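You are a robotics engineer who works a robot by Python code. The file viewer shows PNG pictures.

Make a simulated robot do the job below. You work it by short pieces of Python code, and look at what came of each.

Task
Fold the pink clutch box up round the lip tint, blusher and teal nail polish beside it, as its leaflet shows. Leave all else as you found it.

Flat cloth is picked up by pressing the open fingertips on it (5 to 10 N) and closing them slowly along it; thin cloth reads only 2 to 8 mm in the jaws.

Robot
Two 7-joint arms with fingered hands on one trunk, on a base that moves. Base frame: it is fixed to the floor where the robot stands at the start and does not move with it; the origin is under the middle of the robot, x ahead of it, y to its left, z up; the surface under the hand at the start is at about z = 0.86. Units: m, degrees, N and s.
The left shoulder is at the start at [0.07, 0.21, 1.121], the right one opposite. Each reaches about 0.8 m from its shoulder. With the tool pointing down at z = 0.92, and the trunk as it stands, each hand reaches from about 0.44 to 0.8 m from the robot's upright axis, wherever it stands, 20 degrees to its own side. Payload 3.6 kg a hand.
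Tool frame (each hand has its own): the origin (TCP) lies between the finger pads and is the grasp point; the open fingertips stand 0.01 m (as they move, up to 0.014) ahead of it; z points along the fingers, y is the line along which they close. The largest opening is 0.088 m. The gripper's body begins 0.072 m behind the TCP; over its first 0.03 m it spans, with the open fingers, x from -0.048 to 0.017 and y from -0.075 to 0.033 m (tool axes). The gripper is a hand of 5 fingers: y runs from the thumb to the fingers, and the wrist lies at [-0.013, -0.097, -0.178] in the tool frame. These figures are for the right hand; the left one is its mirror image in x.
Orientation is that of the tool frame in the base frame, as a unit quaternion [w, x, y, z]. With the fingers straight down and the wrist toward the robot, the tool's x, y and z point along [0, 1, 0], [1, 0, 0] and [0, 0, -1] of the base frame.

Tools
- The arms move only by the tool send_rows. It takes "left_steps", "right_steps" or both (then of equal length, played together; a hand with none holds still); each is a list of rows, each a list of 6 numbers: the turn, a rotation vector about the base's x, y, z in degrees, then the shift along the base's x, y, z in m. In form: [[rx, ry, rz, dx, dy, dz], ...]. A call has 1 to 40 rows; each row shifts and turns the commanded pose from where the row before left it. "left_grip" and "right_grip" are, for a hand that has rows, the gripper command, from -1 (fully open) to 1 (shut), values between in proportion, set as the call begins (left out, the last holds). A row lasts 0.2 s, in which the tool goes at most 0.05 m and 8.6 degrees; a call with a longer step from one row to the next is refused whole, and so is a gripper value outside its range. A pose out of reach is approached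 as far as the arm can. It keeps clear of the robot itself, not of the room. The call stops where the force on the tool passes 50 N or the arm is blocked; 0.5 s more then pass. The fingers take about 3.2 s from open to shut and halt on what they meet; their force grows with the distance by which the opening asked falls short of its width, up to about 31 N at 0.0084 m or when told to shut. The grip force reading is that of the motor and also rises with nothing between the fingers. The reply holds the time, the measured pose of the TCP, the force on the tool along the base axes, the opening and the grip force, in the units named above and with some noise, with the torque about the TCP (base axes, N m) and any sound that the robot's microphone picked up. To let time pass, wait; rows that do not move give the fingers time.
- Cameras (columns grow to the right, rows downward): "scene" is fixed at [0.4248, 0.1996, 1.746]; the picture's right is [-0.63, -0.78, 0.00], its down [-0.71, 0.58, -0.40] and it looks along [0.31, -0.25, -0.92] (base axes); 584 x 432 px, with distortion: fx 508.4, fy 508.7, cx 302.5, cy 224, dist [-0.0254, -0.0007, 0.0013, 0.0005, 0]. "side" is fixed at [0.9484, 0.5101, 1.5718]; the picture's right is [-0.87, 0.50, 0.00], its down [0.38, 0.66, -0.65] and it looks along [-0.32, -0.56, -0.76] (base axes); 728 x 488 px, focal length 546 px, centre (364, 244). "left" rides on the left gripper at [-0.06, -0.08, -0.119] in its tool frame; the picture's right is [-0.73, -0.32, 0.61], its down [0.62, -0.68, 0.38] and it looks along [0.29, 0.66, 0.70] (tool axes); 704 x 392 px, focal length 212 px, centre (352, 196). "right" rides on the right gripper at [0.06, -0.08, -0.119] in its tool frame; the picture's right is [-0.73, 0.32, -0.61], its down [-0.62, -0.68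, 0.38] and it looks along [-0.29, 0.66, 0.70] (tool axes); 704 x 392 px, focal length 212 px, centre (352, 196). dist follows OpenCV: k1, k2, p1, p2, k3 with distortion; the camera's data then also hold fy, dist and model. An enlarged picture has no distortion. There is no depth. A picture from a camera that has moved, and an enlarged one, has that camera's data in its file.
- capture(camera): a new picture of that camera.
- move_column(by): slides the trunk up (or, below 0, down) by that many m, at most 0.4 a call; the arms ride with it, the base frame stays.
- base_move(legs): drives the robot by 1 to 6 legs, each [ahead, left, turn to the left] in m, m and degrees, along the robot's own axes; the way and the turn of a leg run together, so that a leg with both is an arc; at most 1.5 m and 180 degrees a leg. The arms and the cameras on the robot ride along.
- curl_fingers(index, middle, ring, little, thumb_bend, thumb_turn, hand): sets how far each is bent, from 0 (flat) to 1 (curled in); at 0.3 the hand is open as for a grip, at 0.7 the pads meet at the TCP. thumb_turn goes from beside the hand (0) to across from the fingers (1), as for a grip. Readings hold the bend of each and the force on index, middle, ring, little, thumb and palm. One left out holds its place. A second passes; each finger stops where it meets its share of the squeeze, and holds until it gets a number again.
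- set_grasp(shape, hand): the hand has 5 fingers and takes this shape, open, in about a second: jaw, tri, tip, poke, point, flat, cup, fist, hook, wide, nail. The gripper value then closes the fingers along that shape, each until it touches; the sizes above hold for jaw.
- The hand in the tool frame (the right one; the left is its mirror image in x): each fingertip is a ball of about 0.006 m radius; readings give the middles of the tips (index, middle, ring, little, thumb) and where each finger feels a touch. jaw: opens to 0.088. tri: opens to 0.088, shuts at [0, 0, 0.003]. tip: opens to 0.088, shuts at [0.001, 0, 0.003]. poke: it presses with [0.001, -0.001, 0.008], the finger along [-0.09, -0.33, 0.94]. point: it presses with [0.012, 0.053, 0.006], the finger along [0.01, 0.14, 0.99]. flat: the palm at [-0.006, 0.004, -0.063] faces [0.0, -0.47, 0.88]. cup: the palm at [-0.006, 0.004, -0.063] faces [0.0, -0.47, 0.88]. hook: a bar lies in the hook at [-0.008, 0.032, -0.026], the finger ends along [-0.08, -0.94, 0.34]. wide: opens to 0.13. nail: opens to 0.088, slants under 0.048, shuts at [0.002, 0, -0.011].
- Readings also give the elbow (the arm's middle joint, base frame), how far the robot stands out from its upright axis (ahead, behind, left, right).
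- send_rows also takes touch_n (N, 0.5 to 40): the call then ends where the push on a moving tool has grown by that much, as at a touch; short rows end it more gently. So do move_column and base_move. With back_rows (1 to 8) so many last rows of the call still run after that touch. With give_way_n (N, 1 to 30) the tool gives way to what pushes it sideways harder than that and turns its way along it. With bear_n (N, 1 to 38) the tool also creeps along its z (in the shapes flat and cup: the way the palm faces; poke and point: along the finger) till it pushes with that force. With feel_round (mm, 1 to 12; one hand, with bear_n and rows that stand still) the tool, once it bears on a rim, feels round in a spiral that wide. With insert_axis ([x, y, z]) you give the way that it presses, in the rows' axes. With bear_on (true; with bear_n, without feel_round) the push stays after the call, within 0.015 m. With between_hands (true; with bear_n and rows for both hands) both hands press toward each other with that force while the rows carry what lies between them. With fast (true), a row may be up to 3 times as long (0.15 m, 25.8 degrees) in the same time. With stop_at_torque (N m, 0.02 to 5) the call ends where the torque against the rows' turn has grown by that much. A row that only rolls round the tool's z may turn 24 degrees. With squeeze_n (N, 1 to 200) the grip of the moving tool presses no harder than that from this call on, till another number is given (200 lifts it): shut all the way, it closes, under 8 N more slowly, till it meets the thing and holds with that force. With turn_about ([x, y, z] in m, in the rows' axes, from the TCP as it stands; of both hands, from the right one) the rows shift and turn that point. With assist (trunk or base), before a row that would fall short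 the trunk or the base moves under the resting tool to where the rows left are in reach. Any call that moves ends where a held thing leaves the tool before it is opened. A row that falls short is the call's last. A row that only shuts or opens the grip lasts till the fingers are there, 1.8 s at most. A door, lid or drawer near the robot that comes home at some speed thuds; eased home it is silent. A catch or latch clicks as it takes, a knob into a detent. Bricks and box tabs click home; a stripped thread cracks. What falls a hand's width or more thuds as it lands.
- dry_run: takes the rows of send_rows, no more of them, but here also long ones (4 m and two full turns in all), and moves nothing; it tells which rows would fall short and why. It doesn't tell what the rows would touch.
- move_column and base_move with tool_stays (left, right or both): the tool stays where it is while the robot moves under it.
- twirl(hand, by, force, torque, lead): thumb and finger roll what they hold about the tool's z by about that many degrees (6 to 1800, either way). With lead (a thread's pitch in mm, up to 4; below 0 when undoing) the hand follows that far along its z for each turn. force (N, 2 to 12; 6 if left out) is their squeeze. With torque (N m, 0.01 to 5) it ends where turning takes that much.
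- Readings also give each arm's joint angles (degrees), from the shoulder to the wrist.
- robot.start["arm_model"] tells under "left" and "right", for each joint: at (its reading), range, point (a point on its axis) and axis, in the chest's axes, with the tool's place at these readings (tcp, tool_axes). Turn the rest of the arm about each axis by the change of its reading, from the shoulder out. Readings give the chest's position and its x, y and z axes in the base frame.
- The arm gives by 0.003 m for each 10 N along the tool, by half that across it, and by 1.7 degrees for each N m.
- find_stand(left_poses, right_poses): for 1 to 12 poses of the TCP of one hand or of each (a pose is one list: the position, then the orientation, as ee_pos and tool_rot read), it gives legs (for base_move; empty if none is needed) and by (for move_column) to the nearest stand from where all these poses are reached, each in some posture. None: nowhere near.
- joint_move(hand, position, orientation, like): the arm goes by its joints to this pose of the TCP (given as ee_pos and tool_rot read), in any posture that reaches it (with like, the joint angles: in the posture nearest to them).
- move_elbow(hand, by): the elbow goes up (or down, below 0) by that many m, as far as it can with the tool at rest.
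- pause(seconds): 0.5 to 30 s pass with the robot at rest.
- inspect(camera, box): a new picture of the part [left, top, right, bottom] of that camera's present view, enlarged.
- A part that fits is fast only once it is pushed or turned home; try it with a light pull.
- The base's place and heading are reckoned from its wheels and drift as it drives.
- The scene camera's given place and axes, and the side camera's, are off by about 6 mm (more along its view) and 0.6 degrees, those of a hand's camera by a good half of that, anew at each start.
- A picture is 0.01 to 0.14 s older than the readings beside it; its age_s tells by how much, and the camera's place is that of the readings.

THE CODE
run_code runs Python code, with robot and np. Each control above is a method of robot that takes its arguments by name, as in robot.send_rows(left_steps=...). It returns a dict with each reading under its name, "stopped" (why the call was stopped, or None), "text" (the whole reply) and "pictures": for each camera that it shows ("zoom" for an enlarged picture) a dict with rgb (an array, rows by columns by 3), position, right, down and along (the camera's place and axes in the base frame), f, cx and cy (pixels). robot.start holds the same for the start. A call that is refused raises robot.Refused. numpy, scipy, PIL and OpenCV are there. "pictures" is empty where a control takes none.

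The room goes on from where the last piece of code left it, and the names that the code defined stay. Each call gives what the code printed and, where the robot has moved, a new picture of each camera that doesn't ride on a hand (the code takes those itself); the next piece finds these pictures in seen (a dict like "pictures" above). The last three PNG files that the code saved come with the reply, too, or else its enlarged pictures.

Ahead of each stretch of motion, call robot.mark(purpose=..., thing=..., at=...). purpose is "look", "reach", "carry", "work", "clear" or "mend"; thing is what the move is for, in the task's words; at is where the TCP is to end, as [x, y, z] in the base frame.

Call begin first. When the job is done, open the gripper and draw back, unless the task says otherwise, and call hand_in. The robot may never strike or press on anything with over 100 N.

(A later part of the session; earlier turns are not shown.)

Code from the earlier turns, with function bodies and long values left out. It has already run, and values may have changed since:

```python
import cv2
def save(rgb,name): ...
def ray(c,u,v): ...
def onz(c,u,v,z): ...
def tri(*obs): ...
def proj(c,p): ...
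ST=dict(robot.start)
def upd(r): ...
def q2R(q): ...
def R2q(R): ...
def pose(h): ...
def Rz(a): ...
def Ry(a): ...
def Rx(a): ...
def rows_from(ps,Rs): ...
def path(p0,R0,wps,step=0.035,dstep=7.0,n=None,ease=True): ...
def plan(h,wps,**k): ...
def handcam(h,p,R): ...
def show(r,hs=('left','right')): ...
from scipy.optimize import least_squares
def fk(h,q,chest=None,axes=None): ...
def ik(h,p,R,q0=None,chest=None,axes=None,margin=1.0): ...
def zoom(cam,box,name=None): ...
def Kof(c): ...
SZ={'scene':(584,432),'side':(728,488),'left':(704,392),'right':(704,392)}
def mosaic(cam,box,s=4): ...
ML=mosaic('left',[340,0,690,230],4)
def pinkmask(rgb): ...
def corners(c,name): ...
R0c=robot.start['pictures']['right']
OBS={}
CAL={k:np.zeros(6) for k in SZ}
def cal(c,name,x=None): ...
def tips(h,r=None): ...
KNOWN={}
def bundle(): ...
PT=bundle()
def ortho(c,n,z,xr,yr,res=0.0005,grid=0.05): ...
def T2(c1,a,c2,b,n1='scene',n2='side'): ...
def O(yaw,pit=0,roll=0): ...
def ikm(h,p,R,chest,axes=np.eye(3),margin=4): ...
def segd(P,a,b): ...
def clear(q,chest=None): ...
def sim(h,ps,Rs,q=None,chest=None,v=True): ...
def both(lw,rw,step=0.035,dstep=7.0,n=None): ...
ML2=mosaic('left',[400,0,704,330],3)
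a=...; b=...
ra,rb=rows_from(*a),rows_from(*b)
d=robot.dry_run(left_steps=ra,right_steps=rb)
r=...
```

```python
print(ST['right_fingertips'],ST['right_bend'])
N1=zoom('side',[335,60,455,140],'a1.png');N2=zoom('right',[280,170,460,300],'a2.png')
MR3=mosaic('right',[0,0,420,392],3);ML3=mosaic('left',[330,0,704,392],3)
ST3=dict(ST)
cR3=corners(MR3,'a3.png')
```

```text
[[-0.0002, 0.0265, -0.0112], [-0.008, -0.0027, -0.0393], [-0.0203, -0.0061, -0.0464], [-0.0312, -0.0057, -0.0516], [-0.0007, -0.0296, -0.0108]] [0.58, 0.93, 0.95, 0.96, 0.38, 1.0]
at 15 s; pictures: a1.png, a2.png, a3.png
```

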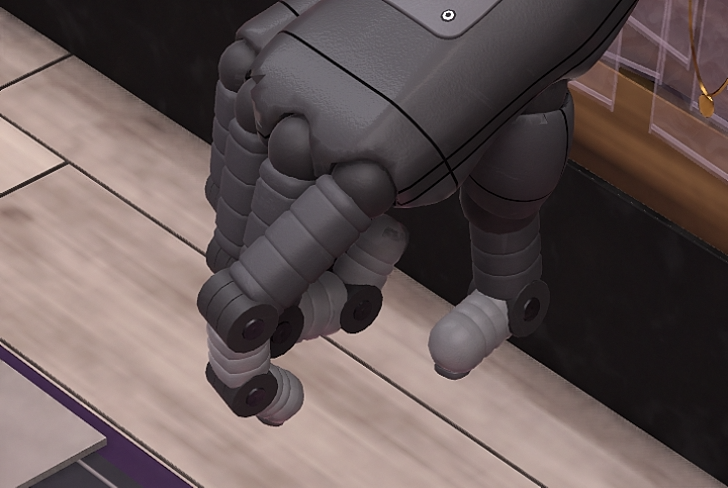

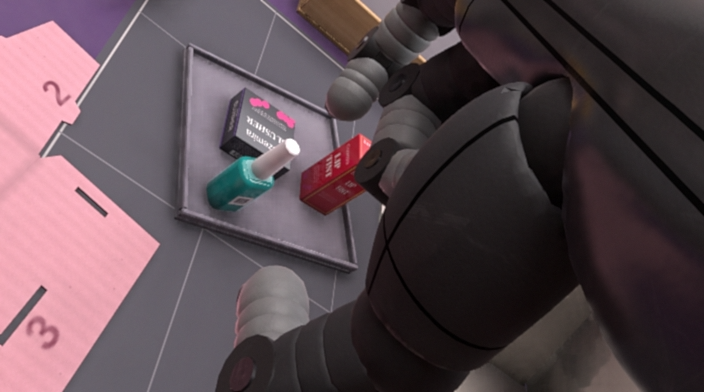

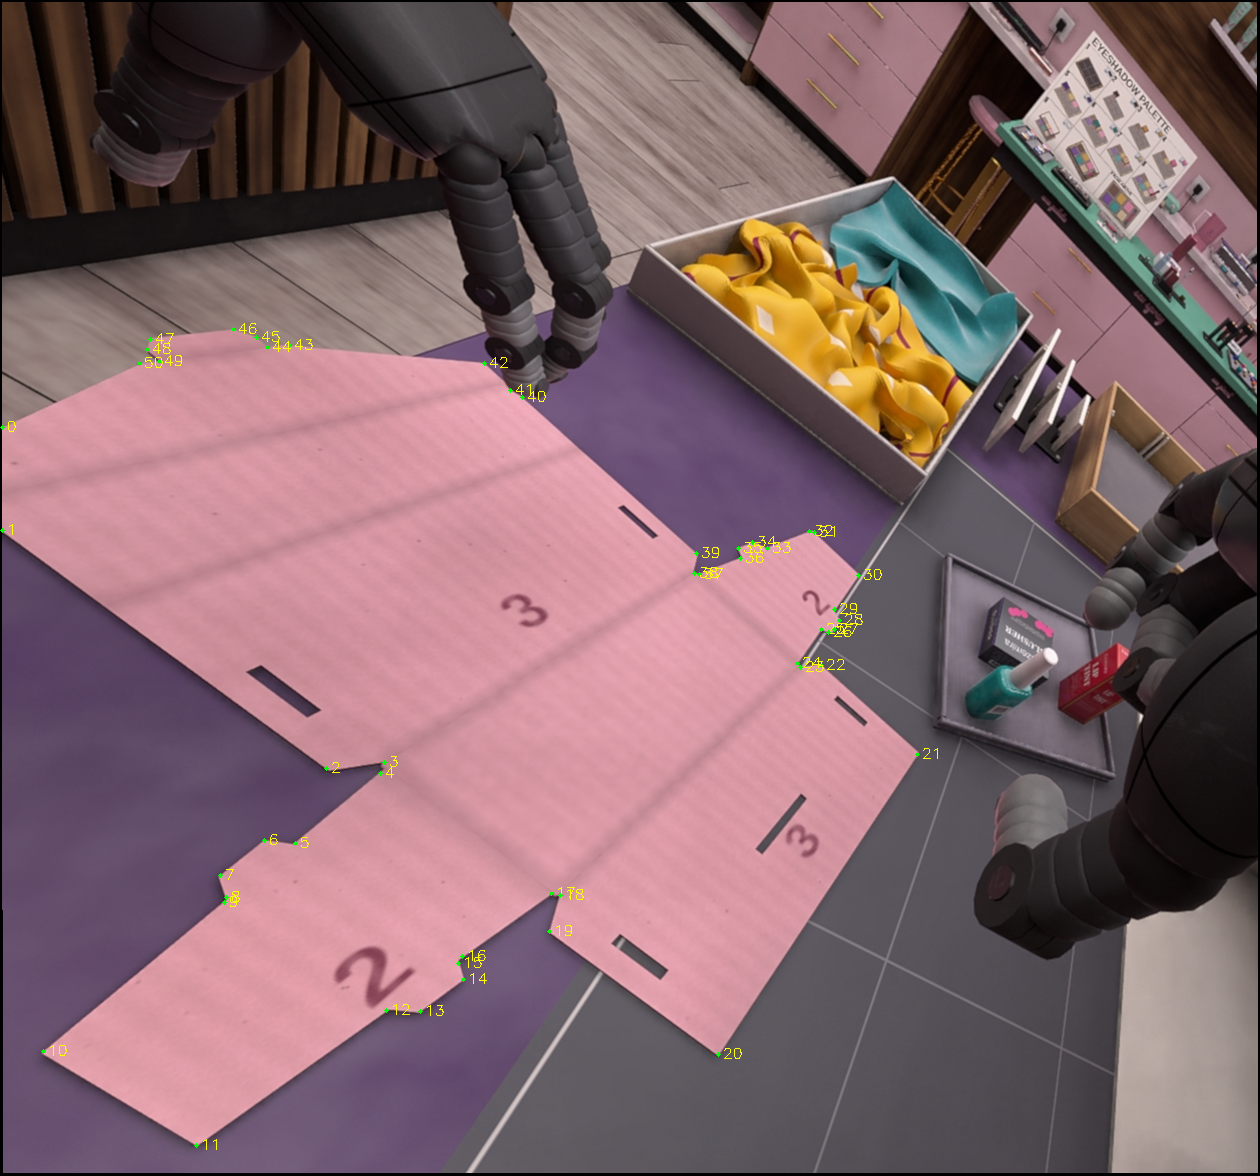

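```python
def addobs(c,n,tol=16):
    ap=corners(c,'tmp.png');cnt=0;offs=[]
    for k in ['F_near','F_far','Fb_far','Ef_f','Ef_b','Kb_far','L_far','L_near','Kb_near','En_b','En_f','Fb_near','En_tab4','En_tab3','En_tab2','En_tab1']:
        uv=proj(cal(c,n),PT[k])[0];H,W=c['rgb'].shape[:2]
        if not(10<uv[0]<W-10 and 10<uv[1]<H-10): continue
        dd=np.linalg.norm(ap-uv,axis=1);i=dd.argmin()
        if dd[i]<tol and not(c is MR3 and k=='L_far'): OBS[k].append((n,c,ap[i]));offs.append((k,(ap[i]-uv).round().tolist()))
    print(n,offs)
addobs(ML2,'left',22);addobs(MR3,'right',22);addobs(ML3,'left',26)
OLD={id(ML),id(R0c)};OFF=np.zeros(3)
def bundle():
    ks=list(OBS);cn=list(SZ)
    x0=np.r_[np.concatenate([CAL[n] for n in cn]),OFF,np.concatenate([tri(*[(cal(c,n),*uv) for n,c,uv in OBS[k]])[0] if len(OBS[k])>1 else KNOWN[k][0] for k in ks])]
    def f(x):
        out=[x[24:27]/np.array([.004,.004,.005])];cache={}
        for i,n in enumerate(cn):
            s=1 if i<2 else 0.55
            out.append(x[6*i:6*i+6]/(s*np.array([.004,.004,.007,.007,.007,.007])))
        for j,k in enumerate(ks):
            p=x[27+3*j:30+3*j]
            for n,c,uv in OBS[k]:
                if id(c) not in cache: cache[id(c)]=cal(c,n,x[6*cn.index(n):6*cn.index(n)+6])
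                pp=p+np.array([x[24]-x[26]*p[1],x[25]+x[26]*p[0],0]) if id(c) in OLD else p
                out.append((proj(cache[id(c)],pp)[0]-np.array(uv))/(1.3 if n in('scene','side') else 2.5))
            if k in KNOWN: out.append((p-KNOWN[k][0])/KNOWN[k][1])
        return np.concatenate(out)
    s=least_squares(f,x0,loss='soft_l1',x_scale=0.001)
    for i,n in enumerate(cn): CAL[n]=s.x[6*i:6*i+6]
    OFF[:]=s.x[24:27]
    print('cost',s.cost,len(s.fun),CAL,OFF)
    return {k:s.x[27+3*j:30+3*j] for j,k in enumerate(ks)}
tp=tips('right')
print(proj(cal(N1,'side'),tp[[0,4]]),proj(cal(N2,'right'),tp[[0,4]]))
OBS['rt']=[('side',N1,(454,344)),('right',N2,(275,299))];KNOWN['rt']=(tp[4],0.0008)
OBS['ri']=[('side',N1,(280,399)),('right',N2,(349,99))];KNOWN['ri']=(tp[0],0.0008)
PT=bundle()
for k in ['F_near','F_far','Ef_f','Ef_b','En_f','En_b','B_nf','B_nb','B_ff','B_fb','L_tipfar','L_tipnear','rt','ri','matx']: print(k,PT[k])
print(tp[[4,0]])
import os;os.remove('tmp.png')
```

```text
left [('F_far', [1.0, 8.0]), ('Fb_far', [-3.0, 9.0]), ('Ef_f', [1.0, 5.0]), ('Ef_b', [0.0, 4.0]), ('Kb_far', [1.0, 5.0]), ('L_far', [0.0, 3.0]), ('L_near', [-3.0, 4.0])]
right [('F_near', [4.0, 8.0]), ('F_far', [2.0, 6.0]), ('Fb_far', [2.0, 5.0]), ('Ef_f', [1.0, 6.0]), ('Ef_b', [-1.0, 6.0]), ('Kb_far', [2.0, 7.0]), ('Kb_near', [2.0, 10.0]), ('En_b', [3.0, 12.0]), ('En_f', [4.0, 15.0]), ('Fb_near', [3.0, 9.0]), ('En_tab4', [4.0, 12.0]), ('En_tab3', [2.0, 12.0]), ('En_tab2', [2.0, 12.0]), ('En_tab1', [1.0, -5.0])]
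left [('F_near', [-3.0, 5.0]), ('F_far', [-1.0, 2.0]), ('Fb_far', [-1.0, -0.0]), ('Kb_far', [-0.0, -1.0]), ('L_near', [-9.0, 4.0]), ('Kb_near', [-4.0, 5.0]), ('En_b', [-7.0, 7.0]), ('En_f', [-4.0, 6.0]), ('Fb_near', [-3.0, 2.0]), ('En_tab4', [-4.0, 4.0]), ('En_tab3', [-3.0, 3.0]), ('En_tab2', [0.0, 4.0]), ('En_tab1', [-3.0, 5.0])]
[[274.367  392.2598]
 [449.1909 344.3822]] [[343.6381 100.3192]
 [265.0012 302.9275]]
cost 35.018816694866125 301 {'scene': array([0.0015, 0.0009, 0.0014, 0.0016, 0.0043, 0.0062]), 'side': array([-0.0024,  0.0004,  0.0013, -0.0055,  0.0008,  0.0005]), 'left': array([ 0.0005, -0.0027,  0.0016, -0.0073,  0.0011, -0.0022]), 'right': array([-0.001 ,  0.0011, -0.0003,  0.0013,  0.0031,  0.0033])} [ 0.0023 -0.0026  0.0018]
F_near [ 0.5702 -0.0447  0.8612]
F_far [ 0.7402 -0.0441  0.8602]
Ef_f [0.8173 0.0618 0.8612]
Ef_b [0.8171 0.1036 0.8608]
En_f [0.4922 0.0603 0.8615]
En_b [0.4923 0.1026 0.8613]
B_nf [0.5806 0.0433 0.8619]
B_nb [0.5802 0.1211 0.8618]
B_ff [0.7292 0.0438 0.8613]
B_fb [0.7294 0.1213 0.8609]
L_tipfar [0.6759 0.2989 0.8617]
L_tipnear [0.6323 0.2989 0.8629]
rt [ 0.5704 -0.0146  1.087 ]
ri [ 0.6244 -0.0056  1.0983]
matx [0.7537 0.0465 0.8589]
[[ 0.5702 -0.0148  1.086 ]
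 [ 0.6242 -0.0062  1.0988]]
at 15 s; pictures: none, as the robot has not moved
```

```python
def go2(lw,rw,step=0.035,dstep=7.0,n=None,**k):
    a,b=both(lw,rw,step,dstep,n);ra,rb=rows_from(*a),rows_from(*b)
    t=robot.dry_run(left_steps=ra,right_steps=rb)['text']
    if 'fall short' in t: print(t);raise RuntimeError('short')
    r=upd(robot.send_rows(left_steps=ra,right_steps=rb,**k));show(r);return r
def go(h,wps,step=0.035,dstep=7.0,n=None,ease=True,tail=0,**k):
    rows=plan(h,wps,step=step,dstep=dstep,n=n,ease=ease)+[[0]*6]*tail
    t=robot.dry_run(**{h+'_steps':rows})['text']
    if 'fall short' in t: print(t);raise RuntimeError('short')
    r=upd(robot.send_rows(**{h+'_steps':rows},**k));show(r,(h,));return r
Z6=[0,0,0,0,0,0]
r=go2([([0.642,0.162,0.878],O(-90))],[([0.53,0.07,0.93],O(6,-3)),([0.508,0.084,0.871],O(5,0))])
robot.mark(purpose='work',thing='pink clutch box floor (hold down)',at=[0.642,0.162,0.87])
r=upd(robot.send_rows(left_steps=[Z6]*4,bear_n=8,bear_on=True));print(r['text'])
L4=robot.capture(camera='left')['pictures']['left'];save(L4['rgb'],'a1.png')
uv=proj(cal(L4,'left'),tips('right')[4])[0];print(uv)
```

```text
t 18.5 stopped None
left pos [0.6413, 0.1621, 0.8783] rot [0.0, 1.0, 0.003, -0.001] F [-0.3, -0.2, 0.1] w 0.0878 gf 0.0 ff [0.1, 0.1, 0.1, 0.1, 0.0, 0.0]
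   j [59.5, 39.8, -75.8, 90.8, 94.2, -57.5, -49.5] elbow [0.4424, 0.4606, 1.0956]
right pos [0.5066, 0.0879, 0.8714] rot [0.0, 0.675, 0.738, 0.0] F [0.3, 0.3, 0.1] w 0.0436 gf 0.0 ff [0.0, 0.0, 0.0, 0.0, 0.0, 0.0]
   j [96.3, 3.1, -132.2, 126.1, 36.3, -77.4, 136.4] elbow [0.5281, -0.1314, 1.2326]
time: 19.6
left_ee_pos: [0.6414, 0.1621, 0.8707]
left_tool_rot: [0.003, 1.0, 0.002, 0.0]
left_wrist_force: [0.2, 1.2, 4.6]
left_mean force: [0.5, 0.23, 1.1]
left_still pressing with: 8
left_ft_torque: [-0.27, -0.05, 0.01]
left_width: 0.0871
left_grasp_force: 0.1
left_shape: jaw
left_bend: [0.3, 0.3, 0.3, 0.3, 0.3, 0.97]
left_finger forces: [0.1, 5.5, 0.0, 0.0, 0.1, 0.0]
left_fingertips: [[-0.0036, 0.049, 0.0015], [0.0082, 0.0503, 0.0038], [0.0231, 0.0495, -0.0008], [0.0358, 0.0478, -0.0154], [-0.0003, -0.0499, 0.0015]]
left_touch: [-, [0.0078, 0.0513, 0.0098], -, -, -]
left_joint angles: [58.6, 39.4, -75.7, 90.0, 94.1, -56.6, -50.5]
left_elbow: [0.4424, 0.4581, 1.092]
right_ee_pos: [0.5061, 0.088, 0.8717]
right_tool_rot: [0.0, 0.675, 0.738, 0.0]
right_wrist_force: [0.6, 0.5, 0.1]
right_mean force: [-0.48, 0.02, 0.36]
right_ft_torque: [0.0, -0.01, 0.0]
right_width: 0.0436
right_grasp_force: 0.1
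right_shape: nail
right_bend: [0.58, 0.93, 0.95, 0.96, 0.38, 1.0]
right_finger forces: [0.0, 0.0, 0.0, 0.1, 0.0, 0.0]
right_fingertips: [[-0.0002, 0.0265, -0.0112], [-0.008, -0.0027, -0.0393], [-0.0203, -0.0061, -0.0464], [-0.0312, -0.0057, -0.0516], [-0.0007, -0.0296, -0.0108]]
right_joint angles: [96.3, 3.1, -132.2, 126.1, 36.3, -77.4, 136.4]
right_elbow: [0.5281, -0.1314, 1.2326]
left joints allow a turn about the tool's z of: [80.0, -90.0]
trunk travel left (down, up): [-0.756, 0.184]
robot x, y, heading: [0.1476, 0.0792, -0.1]
stands out: [0.556, 0.267, 0.457, 0.281]
chest position: [0.1524, 0.0795, 1.2191]
chest axes: [[1.0, -0.0057, -0.0022], [0.0056, 1.0, -0.001], [0.0022, 0.001, 1.0]]
[488.7832   5.4167]
at 20 s; pictures: scene, side, a1.png
```

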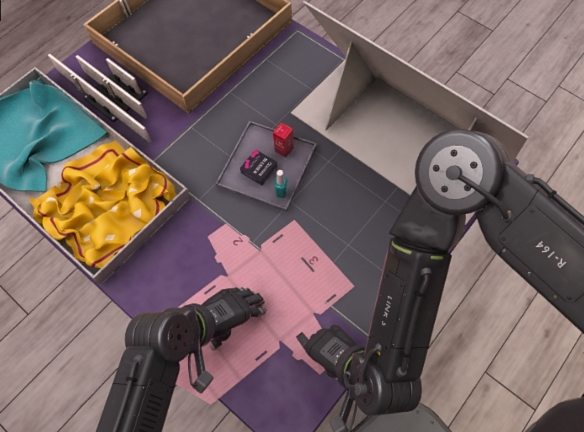

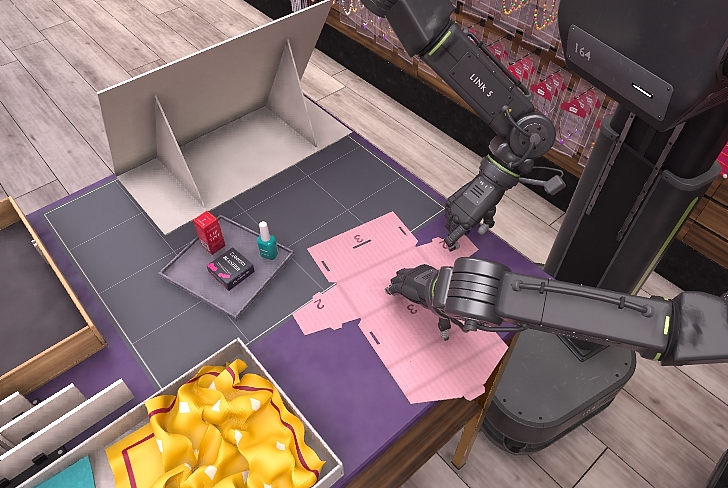

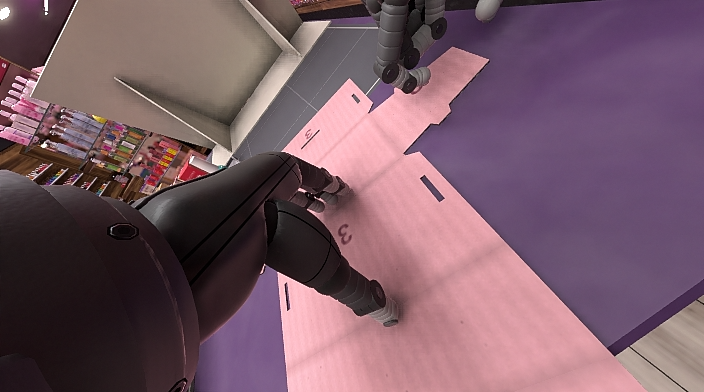

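```python
def totool(p,h,s=None):
    s=ST if s is None else s
    return q2R(s[h+'_tool_rot']).inv().apply(np.array(p)-np.array(s[h+'_ee_pos']))
print('thumb IP cap',totool(T2(N1,(531,306),N2,(243,372),'side','right')[0],'right',ST3),T2(N1,(531,306),N2,(243,372),'side','right')[1])
r=robot.capture(camera='right');print(r.keys());save(r['pictures']['right']['rgb'],'a1.png')
N3=zoom('left',[370,0,530,100],'a2.png');N4=zoom('side',[420,195,520,262],'a3.png')
```

```text
thumb IP cap [ 0.0051 -0.0469 -0.0208] [0.0003, 0.0003]
dict_keys(['stopped', 'text', 'taken', 'pictures'])
at 20 s; pictures: a1.png, a2.png, a3.png
```

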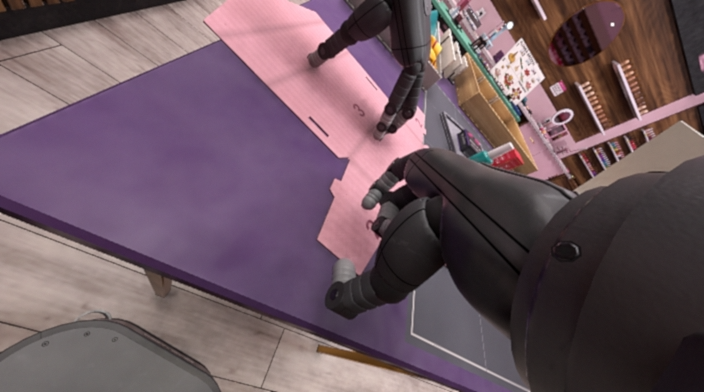

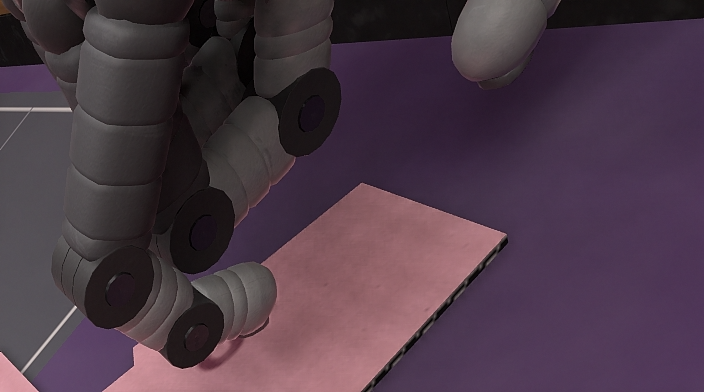

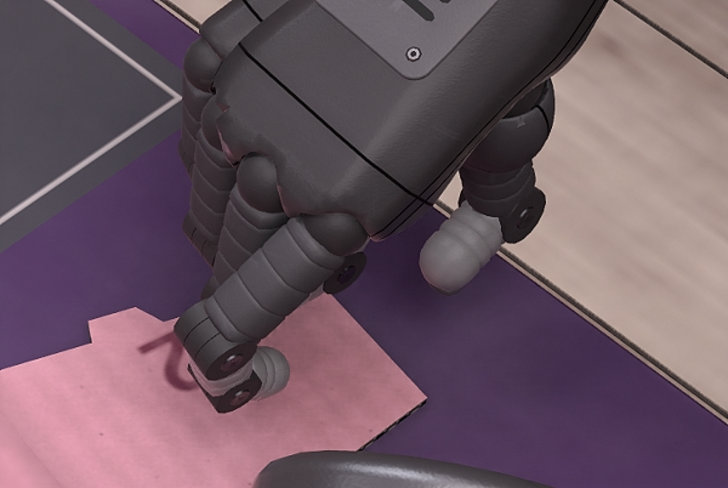

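```python
robot.mark(purpose='work',thing='near end panel of the pink clutch box',at=[0.521,0.084,0.863])
r=go('right',[([0.511,0.084,0.865],O(4,-3))],n=2,ease=False)
r=upd(robot.send_rows(right_steps=[Z6]*4,bear_n=3));show(r);print(r.get('right_touch'),r.get('right_mean force'),r['right_fingertips'])
N3=zoom('left',[410,0,530,67],'a2.png');N4=zoom('right',[290,230,410,320],'a3.png')
```

```text
t 21.2 stopped None
right pos [0.5131, 0.0824, 0.8648] rot [0.016, 0.681, 0.732, 0.017] F [0.0, 0.6, -0.3] w 0.0436 gf 0.0 ff [0.0, 0.0, 0.1, 0.0, 0.0, 0.0]
   j [94.9, 3.0, -134.0, 125.5, 32.8, -79.7, 138.5] elbow [0.5238, -0.1293, 1.2246]
t 22.4 stopped None
left pos [0.6416, 0.1621, 0.8704] rot [0.009, 1.0, 0.003, 0.001] F [-1.4, 2.9, 8.4] w 0.0878 gf 0.0 ff [0.2, 7.7, 0.1, 0.0, 0.3, 0.0]
   j [58.3, 39.5, -75.5, 89.7, 94.5, -56.5, -51.2] elbow [0.4427, 0.4586, 1.093]
right pos [0.5133, 0.0824, 0.8615] rot [0.016, 0.681, 0.732, 0.017] F [-0.5, 0.0, -0.2] w 0.0436 gf 0.1 ff [0.0, 0.0, 0.0, 0.1, 0.1, 0.1]
   j [94.4, 3.0, -134.2, 125.1, 32.4, -79.6, 138.5] elbow [0.5251, -0.1287, 1.2219]
None [0.14, -0.01, -0.06] [[-0.0002, 0.0265, -0.0112], [-0.008, -0.0027, -0.0393], [-0.0203, -0.0061, -0.0464], [-0.0312, -0.0057, -0.0516], [-0.0007, -0.0296, -0.0108]]
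at 22 s; pictures: scene, side, a2.png, a3.png
```

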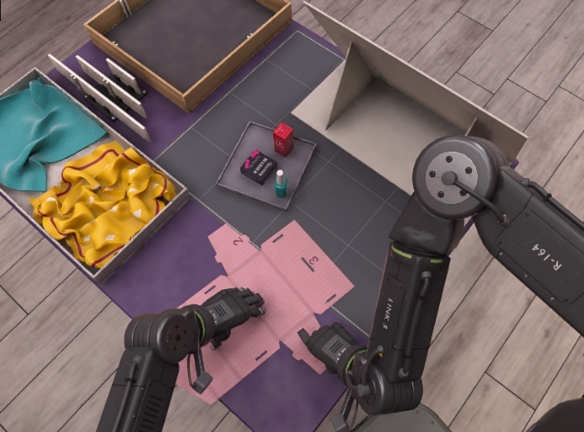

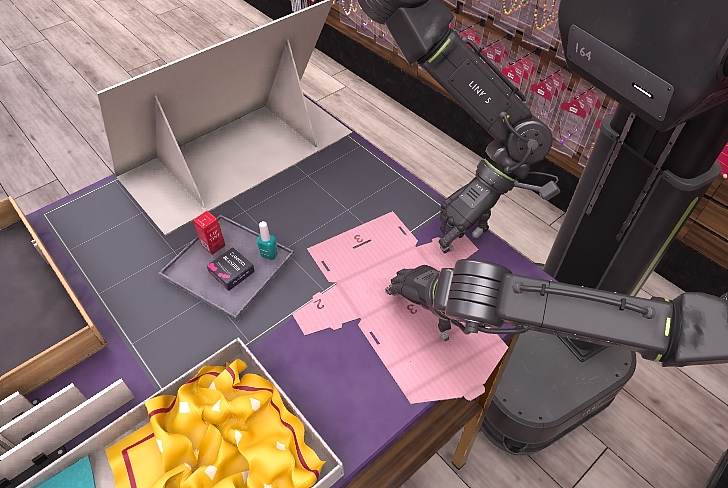

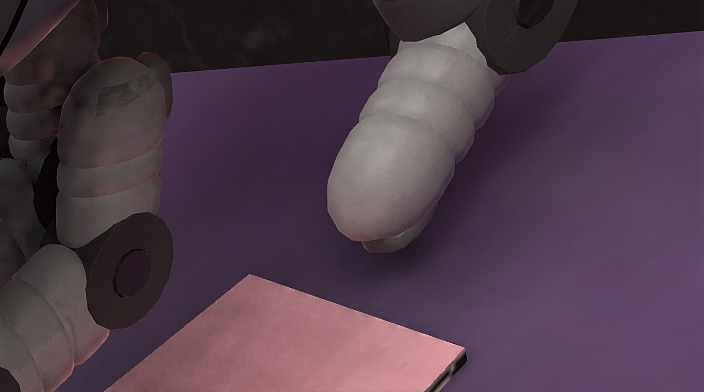

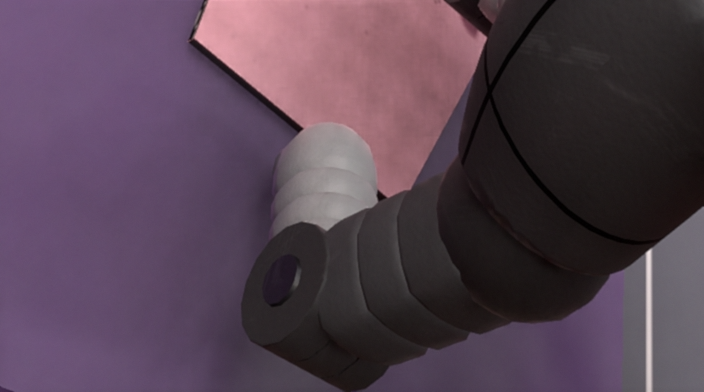

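```python
r=upd(robot.send_rows(right_steps=[[0,0,0,0.001,0,0]]*3+[Z6]*3,bear_n=3));show(r);print(r.get('right_touch'),r.get('right_mean force'),r['right_fingertips'])
N3=zoom('left',[410,0,530,67],'a2.png')
```

```text
t 23.9 stopped None
left pos [0.6416, 0.1621, 0.8704] rot [0.008, 1.0, 0.003, 0.001] F [-0.9, 2.2, 7.7] w 0.0878 gf 0.1 ff [0.0, 7.5, 0.0, 0.0, 0.1, 0.0]
   j [58.3, 39.4, -75.5, 89.7, 94.5, -56.5, -51.1] elbow [0.4427, 0.4586, 1.093]
right pos [0.5163, 0.0823, 0.8578] rot [0.016, 0.681, 0.732, 0.017] F [-0.4, 0.0, 0.2] w 0.0436 gf 0.0 ff [0.1, 0.0, 0.1, 0.1, 0.9, 0.0]
   j [93.8, 3.0, -134.6, 124.0, 31.8, -79.0, 138.2] elbow [0.529, -0.1307, 1.22]
[None, None, None, None, [-0.0031, -0.0251, -0.0039]] [0.15, 0.15, -0.26] [[-0.0002, 0.0265, -0.0112], [-0.008, -0.0027, -0.0393], [-0.0203, -0.0061, -0.0464], [-0.0312, -0.0057, -0.0516], [-0.0007, -0.0296, -0.0108]]
at 24 s; pictures: scene, side, a2.png
```

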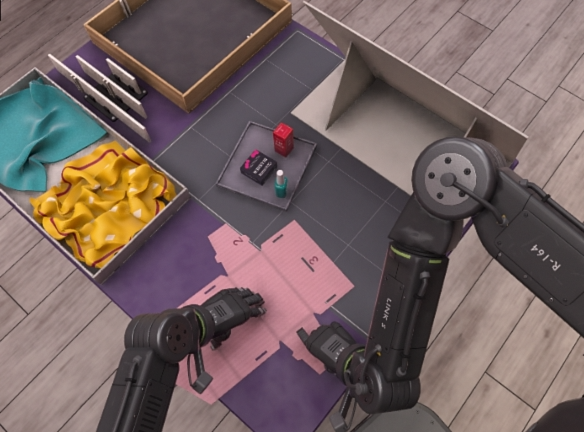

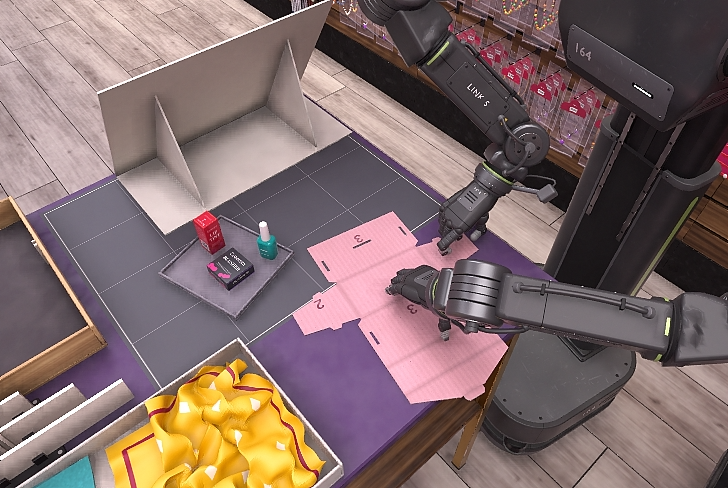

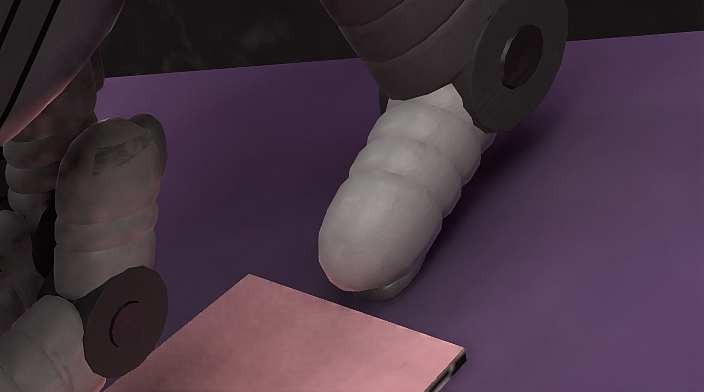

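```python
r=upd(robot.send_rows(right_steps=[Z6]+[[0,0,0,0.00125,0,0]]*4+[Z6]*2,bear_n=3));show(r);print(r.get('right_touch'),r.get('right_mean force'),r.get('left_mean force'),r['right_fingertips'])
N3=zoom('left',[410,10,530,77],'a2.png');N4=zoom('right',[290,230,410,320],'a3.png')
```

```text
t 25.9 stopped None
left pos [0.6417, 0.1619, 0.8704] rot [0.008, 1.0, 0.003, 0.002] F [1.0, 1.6, 6.4] w 0.0878 gf 0.1 ff [0.0, 6.8, 0.1, 0.0, 0.2, 0.0]
   j [58.3, 39.4, -75.5, 89.6, 94.5, -56.4, -51.1] elbow [0.4425, 0.4602, 1.0898]
right pos [0.5199, 0.0821, 0.8566] rot [0.015, 0.681, 0.732, 0.017] F [-4.0, -0.6, 3.3] w 0.0436 gf 0.0 ff [0.3, 0.0, 0.0, 0.1, 5.7, 0.1]
   j [93.8, 3.4, -134.5, 123.4, 32.0, -78.2, 137.4] elbow [0.5246, -0.1291, 1.2199]
[None, None, None, None, [-0.0016, -0.0243, -0.0049]] [-3.19, -0.6, 3.52] [-0.11, 2.36, 7.9] [[0.0003, 0.0281, -0.0114], [-0.008, -0.0027, -0.0393], [-0.0203, -0.0061, -0.0464], [-0.0312, -0.0057, -0.0516], [-0.0001, -0.0293, -0.0127]]
at 26 s; pictures: scene, side, a2.png, a3.png
```

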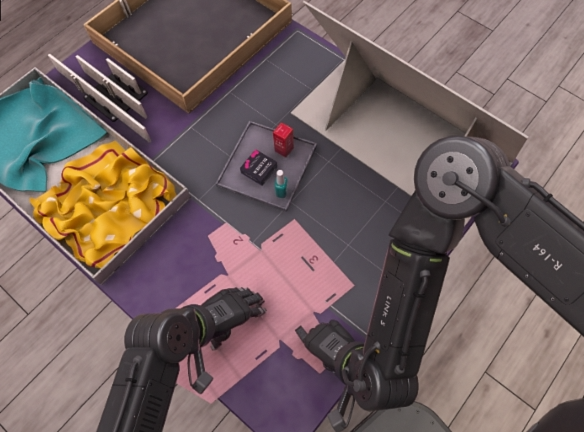

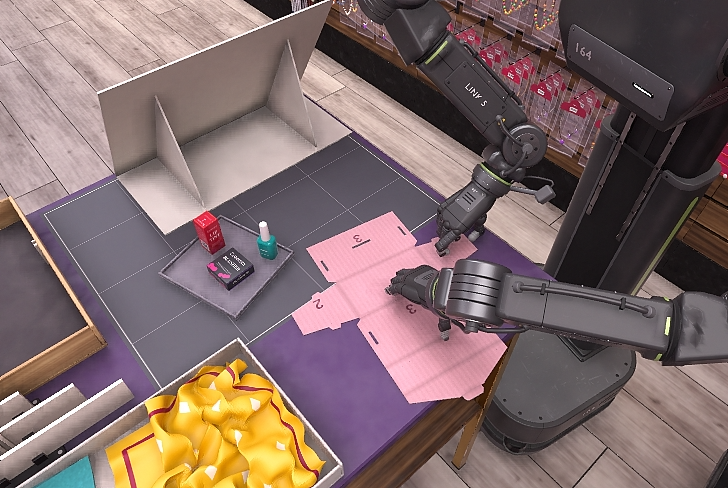

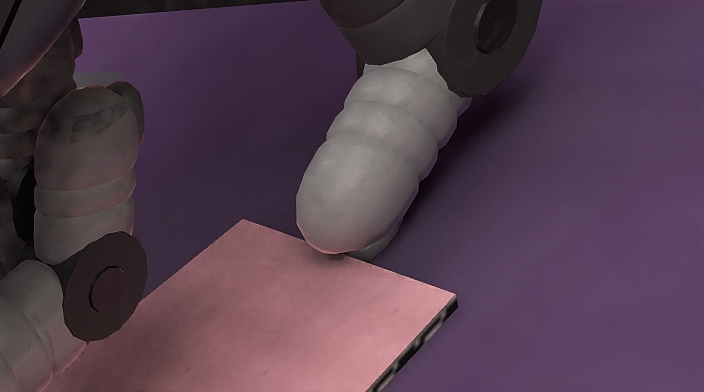

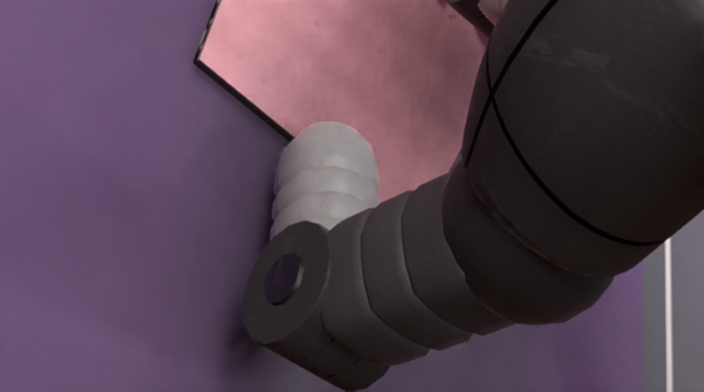

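```python
r=upd(robot.send_rows(left_steps=[[-0.8,0,0,0,0,-0.0007],Z6,Z6],bear_n=12,bear_on=True));show(r,('left',))
robot.mark(purpose='work',thing='near end panel of the pink clutch box',at=[0.62,0.082,0.935])
th=np.radians([0,3,7,12,18]);rad=np.array([0.0875,0.087,0.0868,0.0866,0.0865])
pp=np.c_[-rad*np.cos(th),0*th,rad*np.sin(th)]
rows=[[0,0,0,*map(float,d)] for d in np.diff(pp,axis=0)]+[Z6]*2
r=upd(robot.send_rows(right_steps=rows));show(r);print(r.get('right_touch'),r.get('right_mean force'),r.get('left_mean force'),r['right_fingertips'])
L4=robot.capture(camera='left')['pictures']['left'];save(L4['rgb'],'a1.png')
N4=zoom('right',[270,200,450,320],'a3.png');N5=zoom('side',[400,180,520,262],'a2.png')
```

```text
t 26.7 stopped None
left pos [0.6429, 0.1605, 0.87] rot [0.014, 1.0, 0.002, 0.003] F [2.2, 0.9, 11.6] w 0.0876 gf 0.1 ff [0.0, 7.9, 0.0, 0.0, 3.6, 0.1]
   j [57.8, 39.4, -75.1, 89.3, 95.1, -56.0, -52.3] elbow [0.4432, 0.4595, 1.0923]
t 28.5 stopped None
left pos [0.6434, 0.1605, 0.8702] rot [0.015, 1.0, 0.004, 0.003] F [3.5, 1.2, 12.7] w 0.0871 gf 0.0 ff [0.0, 9.2, 0.0, 0.0, 3.2, 0.1]
   j [57.8, 39.5, -75.1, 89.3, 95.1, -55.9, -52.0] elbow [0.4432, 0.4595, 1.0923]
right pos [0.525, 0.0808, 0.885] rot [0.015, 0.681, 0.732, 0.017] F [-5.2, -0.8, 1.2] w 0.0442 gf 0.0 ff [0.1, 0.1, 0.0, 0.0, 5.4, 0.0]
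   j [97.4, 5.5, -131.5, 126.1, 35.3, -78.3, 135.2] elbow [0.5232, -0.141, 1.2415]
[None, None, None, None, [-0.0022, -0.0264, -0.0044]] [-5.25, -0.38, 0.99] [2.78, 0.42, 11.95] [[0.0003, 0.0281, -0.0114], [-0.008, -0.0027, -0.0393], [-0.0203, -0.0061, -0.0464], [-0.0312, -0.0057, -0.0516], [0.0012, -0.0279, -0.0103]]
at 29 s; pictures: scene, side, a1.png, a3.png, a2.png
```

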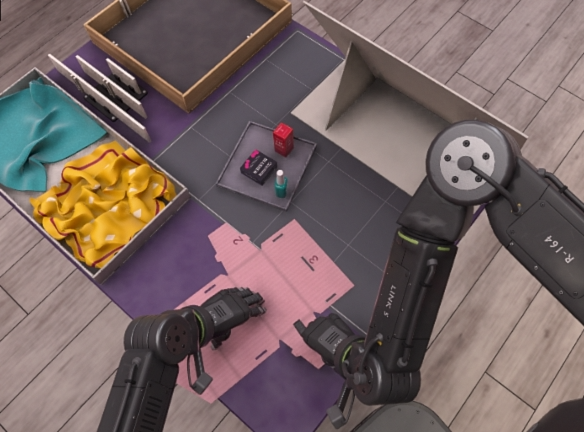

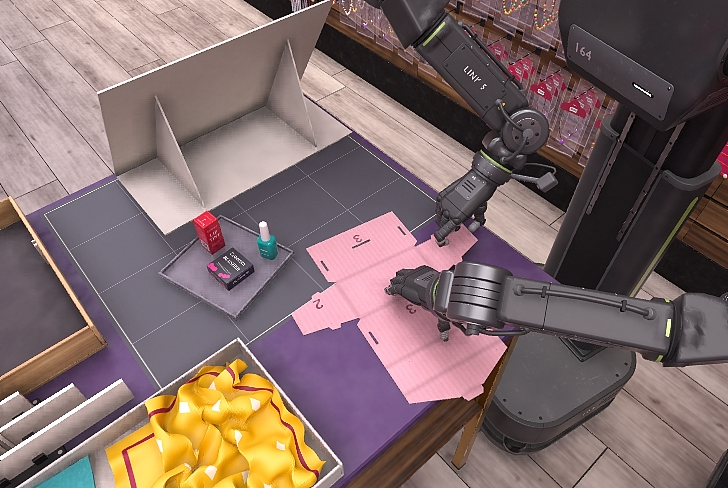

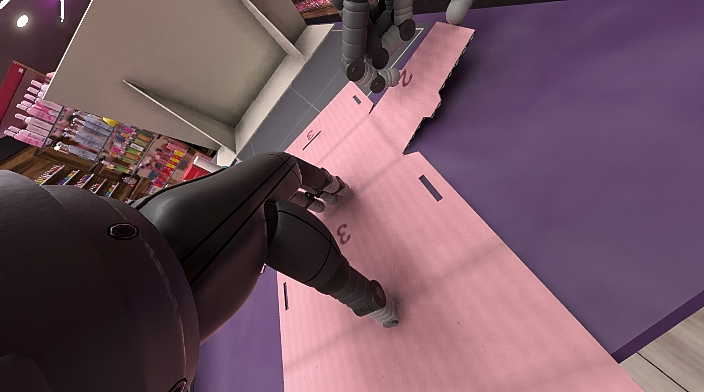

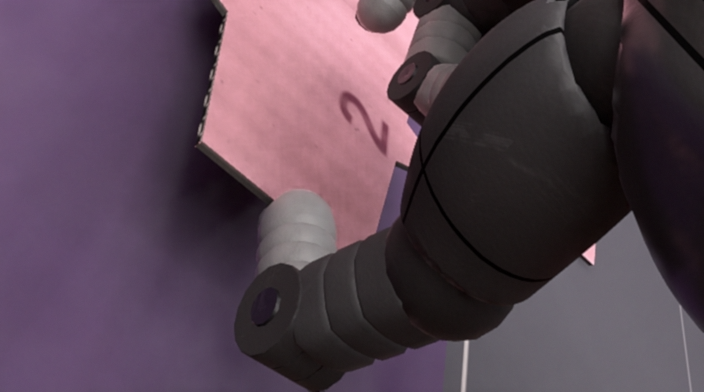

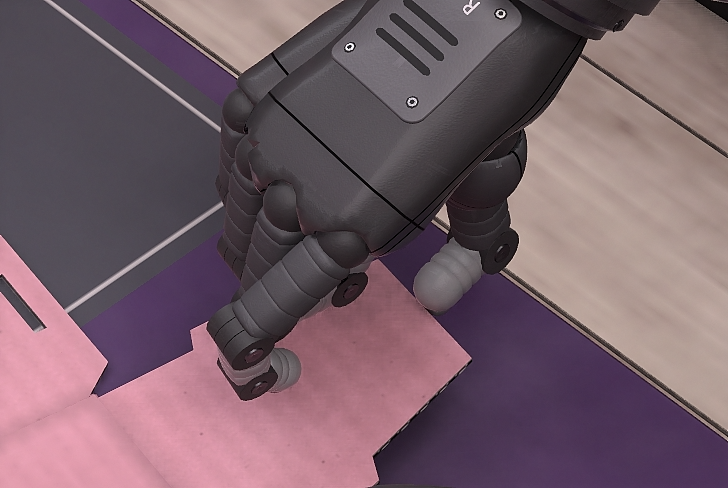

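```python
BX=dict(x=0.6548,y=0.0824,z=0.8615,yaw=0.15,near=18.,far=0.,front=0.,back=0.,top=0.,flap=0.,tab=0.,rx=0.,ry=0.)
HU,HV,LE,LF,LB,LT,LP,LTAB=0.0744,0.0388,0.0881,0.088,0.0894,0.0475,0.0403,0.0107
def frames(b):
    R=(Rz(b['yaw'])*Rx(b['rx'])*Ry(b['ry'])).as_matrix();u,v,w=R.T;o=np.array([b['x'],b['y'],b['z']])
    F={'base':(o,u,v,w)}
    def fold(o,a,d,n,t):
        t=np.radians(t);return (o,a,d*np.cos(t)+n*np.sin(t),n*np.cos(t)-d*np.sin(t))
    F['near']=fold(o-HU*u,v,-u,w,b['near']);F['far']=fold(o+HU*u,v,u,w,b['far'])
    F['front']=fold(o-HV*v,u,-v,w,b['front']);F['back']=fold(o+HV*v,u,v,w,b['back'])
    for k,p,L in(('top','back',LB),('flap','top',LT),('tab','flap',LP)):
        o2,a,d,n=F[p];F[k]=fold(o2+L*d,a,d,n,b[k])
    return F
def bp(k,a,d,n=0,b=None):
    o,A,D,N=frames(BX if b is None else b)[k];return o+a*A+d*D+n*N
def sym(h): return [(-a,d) for a,d in h[::-1]]+h
def rect(a0,a1,d0,d1): return [(a0,d0),(a1,d0),(a1,d1),(a0,d1)]
endp=sym([(0.0375,0),(0.0317,0.030),(0.0372,0.0342),(0.0351,0.0455),(0.028,0.0485),(0.021,LE)])
POLY=[('near',endp),('far',endp),('front',sym([(HU,0),(0.085,0.008),(0.085,LF)])),('back',sym([(HU,0),(0.085,0.008),(0.085,LB)])),('top',rect(-.085,.085,0,LT)),
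('flap',sym([(.085,0),(.085,.0135),(.0218,LP)])),('tab',sym([(.016,0),(.016,.005),(.0115,LTAB)])),('front',rect(-.0175,.0175,.0478,.052))]
for k in('front','back'):
    for s in(-1,1): POLY.append((k,rect(s*.0735,s*.0775,.0272,.0508)))
def overlay(c,n,name=None,b=None,hands=True,s=1):
    im=cv2.resize(c['rgb'],None,fx=s,fy=s,interpolation=cv2.INTER_CUBIC);cc=cal(c,n)
    for k,pl in POLY:
        P=np.array([bp(k,a,d,0,b) for a,d in pl])
        if ((P-cc['position'])@cc['along']).min()<0.01: continue
        cv2.polylines(im,[(proj(cc,P)*16*s).astype(np.int32)],True,(0,255,0),1,cv2.LINE_AA,4)
    if name: save(im,name)
    return im
def fitpts(obs,keys,b=None):
    b=dict(BX if b is None else b)
    cs=[cal(c,n) for c,n,_,_ in obs]
    def f(x):
        b.update(zip(keys,map(float,x)));return np.concatenate([proj(cc,bp(*pt,b=b))[0]-np.array(uv) for cc,(c,n,pt,uv) in zip(cs,obs)])
    s=least_squares(f,[b[k] for k in keys],x_scale=[0.001 if k in 'xyz' else 1 for k in keys]);f(s.x)
    print({k:round(b[k],4) for k in keys},'res',s.fun.round(1));return b
def fitflat(c,n,pts,keys=('x','y','yaw'),tol=25):
    m=pinkmask(c['rgb']);cs,_=cv2.findContours(m,cv2.RETR_EXTERNAL,cv2.CHAIN_APPROX_NONE)
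    ap=np.concatenate([cv2.approxPolyDP(k,2.5,True)[:,0] for k in cs if cv2.contourArea(k)>500]);obs=[]
    for pt in pts:
        uv=proj(cal(c,n),bp(*pt))[0];dd=np.linalg.norm(ap-uv,axis=1)
        if dd.min()<tol: obs.append((c,n,pt,ap[dd.argmin()]))
    return fitpts(obs,keys)
M=mosaic('side',[285,200,515,412],4)
BX=fitflat(M,'side',[('front',.085,LF,0),('front',-.085,LF,0),('far',.021,LE,0),('far',-.021,LE,0),('flap',.085,.0135,0),('flap',-.085,.0135,0)])
BX=fitpts([(N5,'side',('near',.021,LE,0),(471,358))],['near'])
overlay(M,'side','a1.png')
TN=np.array([-0.0007,-0.0251,-0.0039])
p,R=pose('right');e=p+R.apply(TN);o,A,D,N=frames(BX)['near'];print(e,(e-o)@A,(e-o)@D,(e-o)@N)
```

```text
{'x': 0.6563, 'y': 0.0819, 'yaw': 0.1219} res [ 0.4 -1.3 -0.2  0.4  1.2  1.1  0.6  1.2 -0.5 -1.1 -1.5  0.4]
{'near': 18.4218} res [ 1.  -0.2]
[0.4999 0.0783 0.8878] -0.0032430022305059017 0.08609987744770488 -0.0010019366063412233
at 29 s; pictures: a1.png
```

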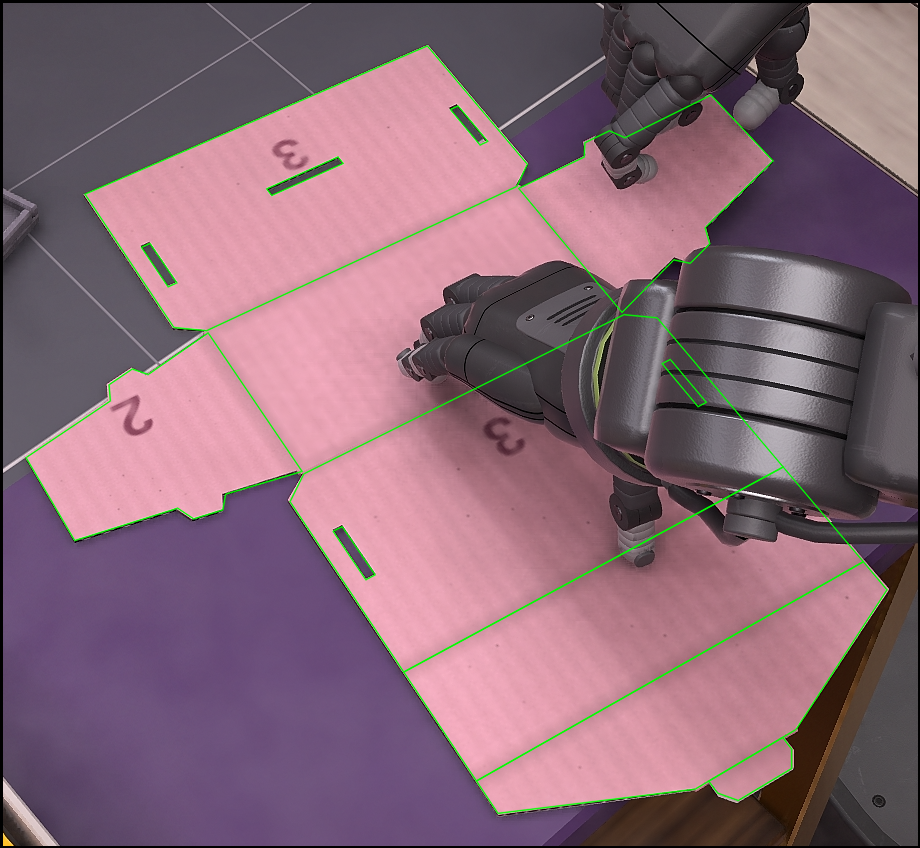

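```python
def arc(h,k,tp,seq,R=None,Rs=None,first=True):
    # seq: (angle, a, d, n) of the tool point tp on panel k
    p0,R0=pose(h);ps=[p0];RR=[R0]
    for i,(t,a,d,n) in enumerate(seq):
        b=dict(BX);b[k]=t;Ri=Rs[i] if Rs is not None else (R0 if R is None else R)
        ps.append(bp(k,a,d,n,b)-Ri.apply(tp));RR.append(Ri)
    return rows_from(ps,RR)
def run(h,rows,tail=0,**k):
    rows=rows+[Z6]*tail
    t=robot.dry_run(**{h+'_steps':rows})['text']
    if 'fall short' in t: print(t);raise RuntimeError('short')
    r=upd(robot.send_rows(**{h+'_steps':rows},**k));show(r,(h,));print('   touch',r.get(h+'_touch'),'meanF R',r.get('right_mean force'),'L',r.get('left_mean force'));return r
def loc(h,k,tp):
    p,R=pose(h);e=p+R.apply(tp);b=dict(BX);b[k]=0;o,A,D,N=frames(b)[k];d,n=(e-o)@D,(e-o)@N
    return dict(ang=round(float(np.degrees(np.arctan2(n,d))),1),r=round(float(np.hypot(d,n)),4),a=round(float((e-o)@A),4))
seq=[(t,-0.003,np.interp(t,[18,60,90,105],[.0861,.0858,.0852,.084]),-0.0012) for t in (23,31,40,50,60,70,80,89,96,102,105)]
r=run('right',arc('right','near',TN,seq),tail=2);print(loc('right','near',TN))
P1=zoom('side',[370,170,490,290]);overlay(P1,'side','a1.png',dict(BX,near=105))
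L4=robot.capture(camera='left')['pictures']['left'];overlay(L4,'left','a2.png',dict(BX,near=105))
R4=robot.capture(camera='right')['pictures']['right'];overlay(R4,'right','a3.png',dict(BX,near=105))
```

```text
t 31.5 stopped None
right pos [0.6277, 0.084, 0.9387] rot [0.016, 0.681, 0.732, 0.017] F [0.0, 0.0, -0.2] w 0.0431 gf 0.1 ff [0.1, 0.0, 0.0, 0.1, 0.2, 0.1]
   j [104.0, 13.1, -125.1, 113.8, 45.8, -65.4, 114.8] elbow [0.518, -0.1826, 1.2778]
   touch None meanF R [-0.13, -0.16, 0.05] L [1.95, 0.99, 12.28]
{'ang': 104.5, 'r': 0.0826, 'a': -0.0003}
at 32 s; pictures: scene, side, a1.png, a2.png, a3.png
```

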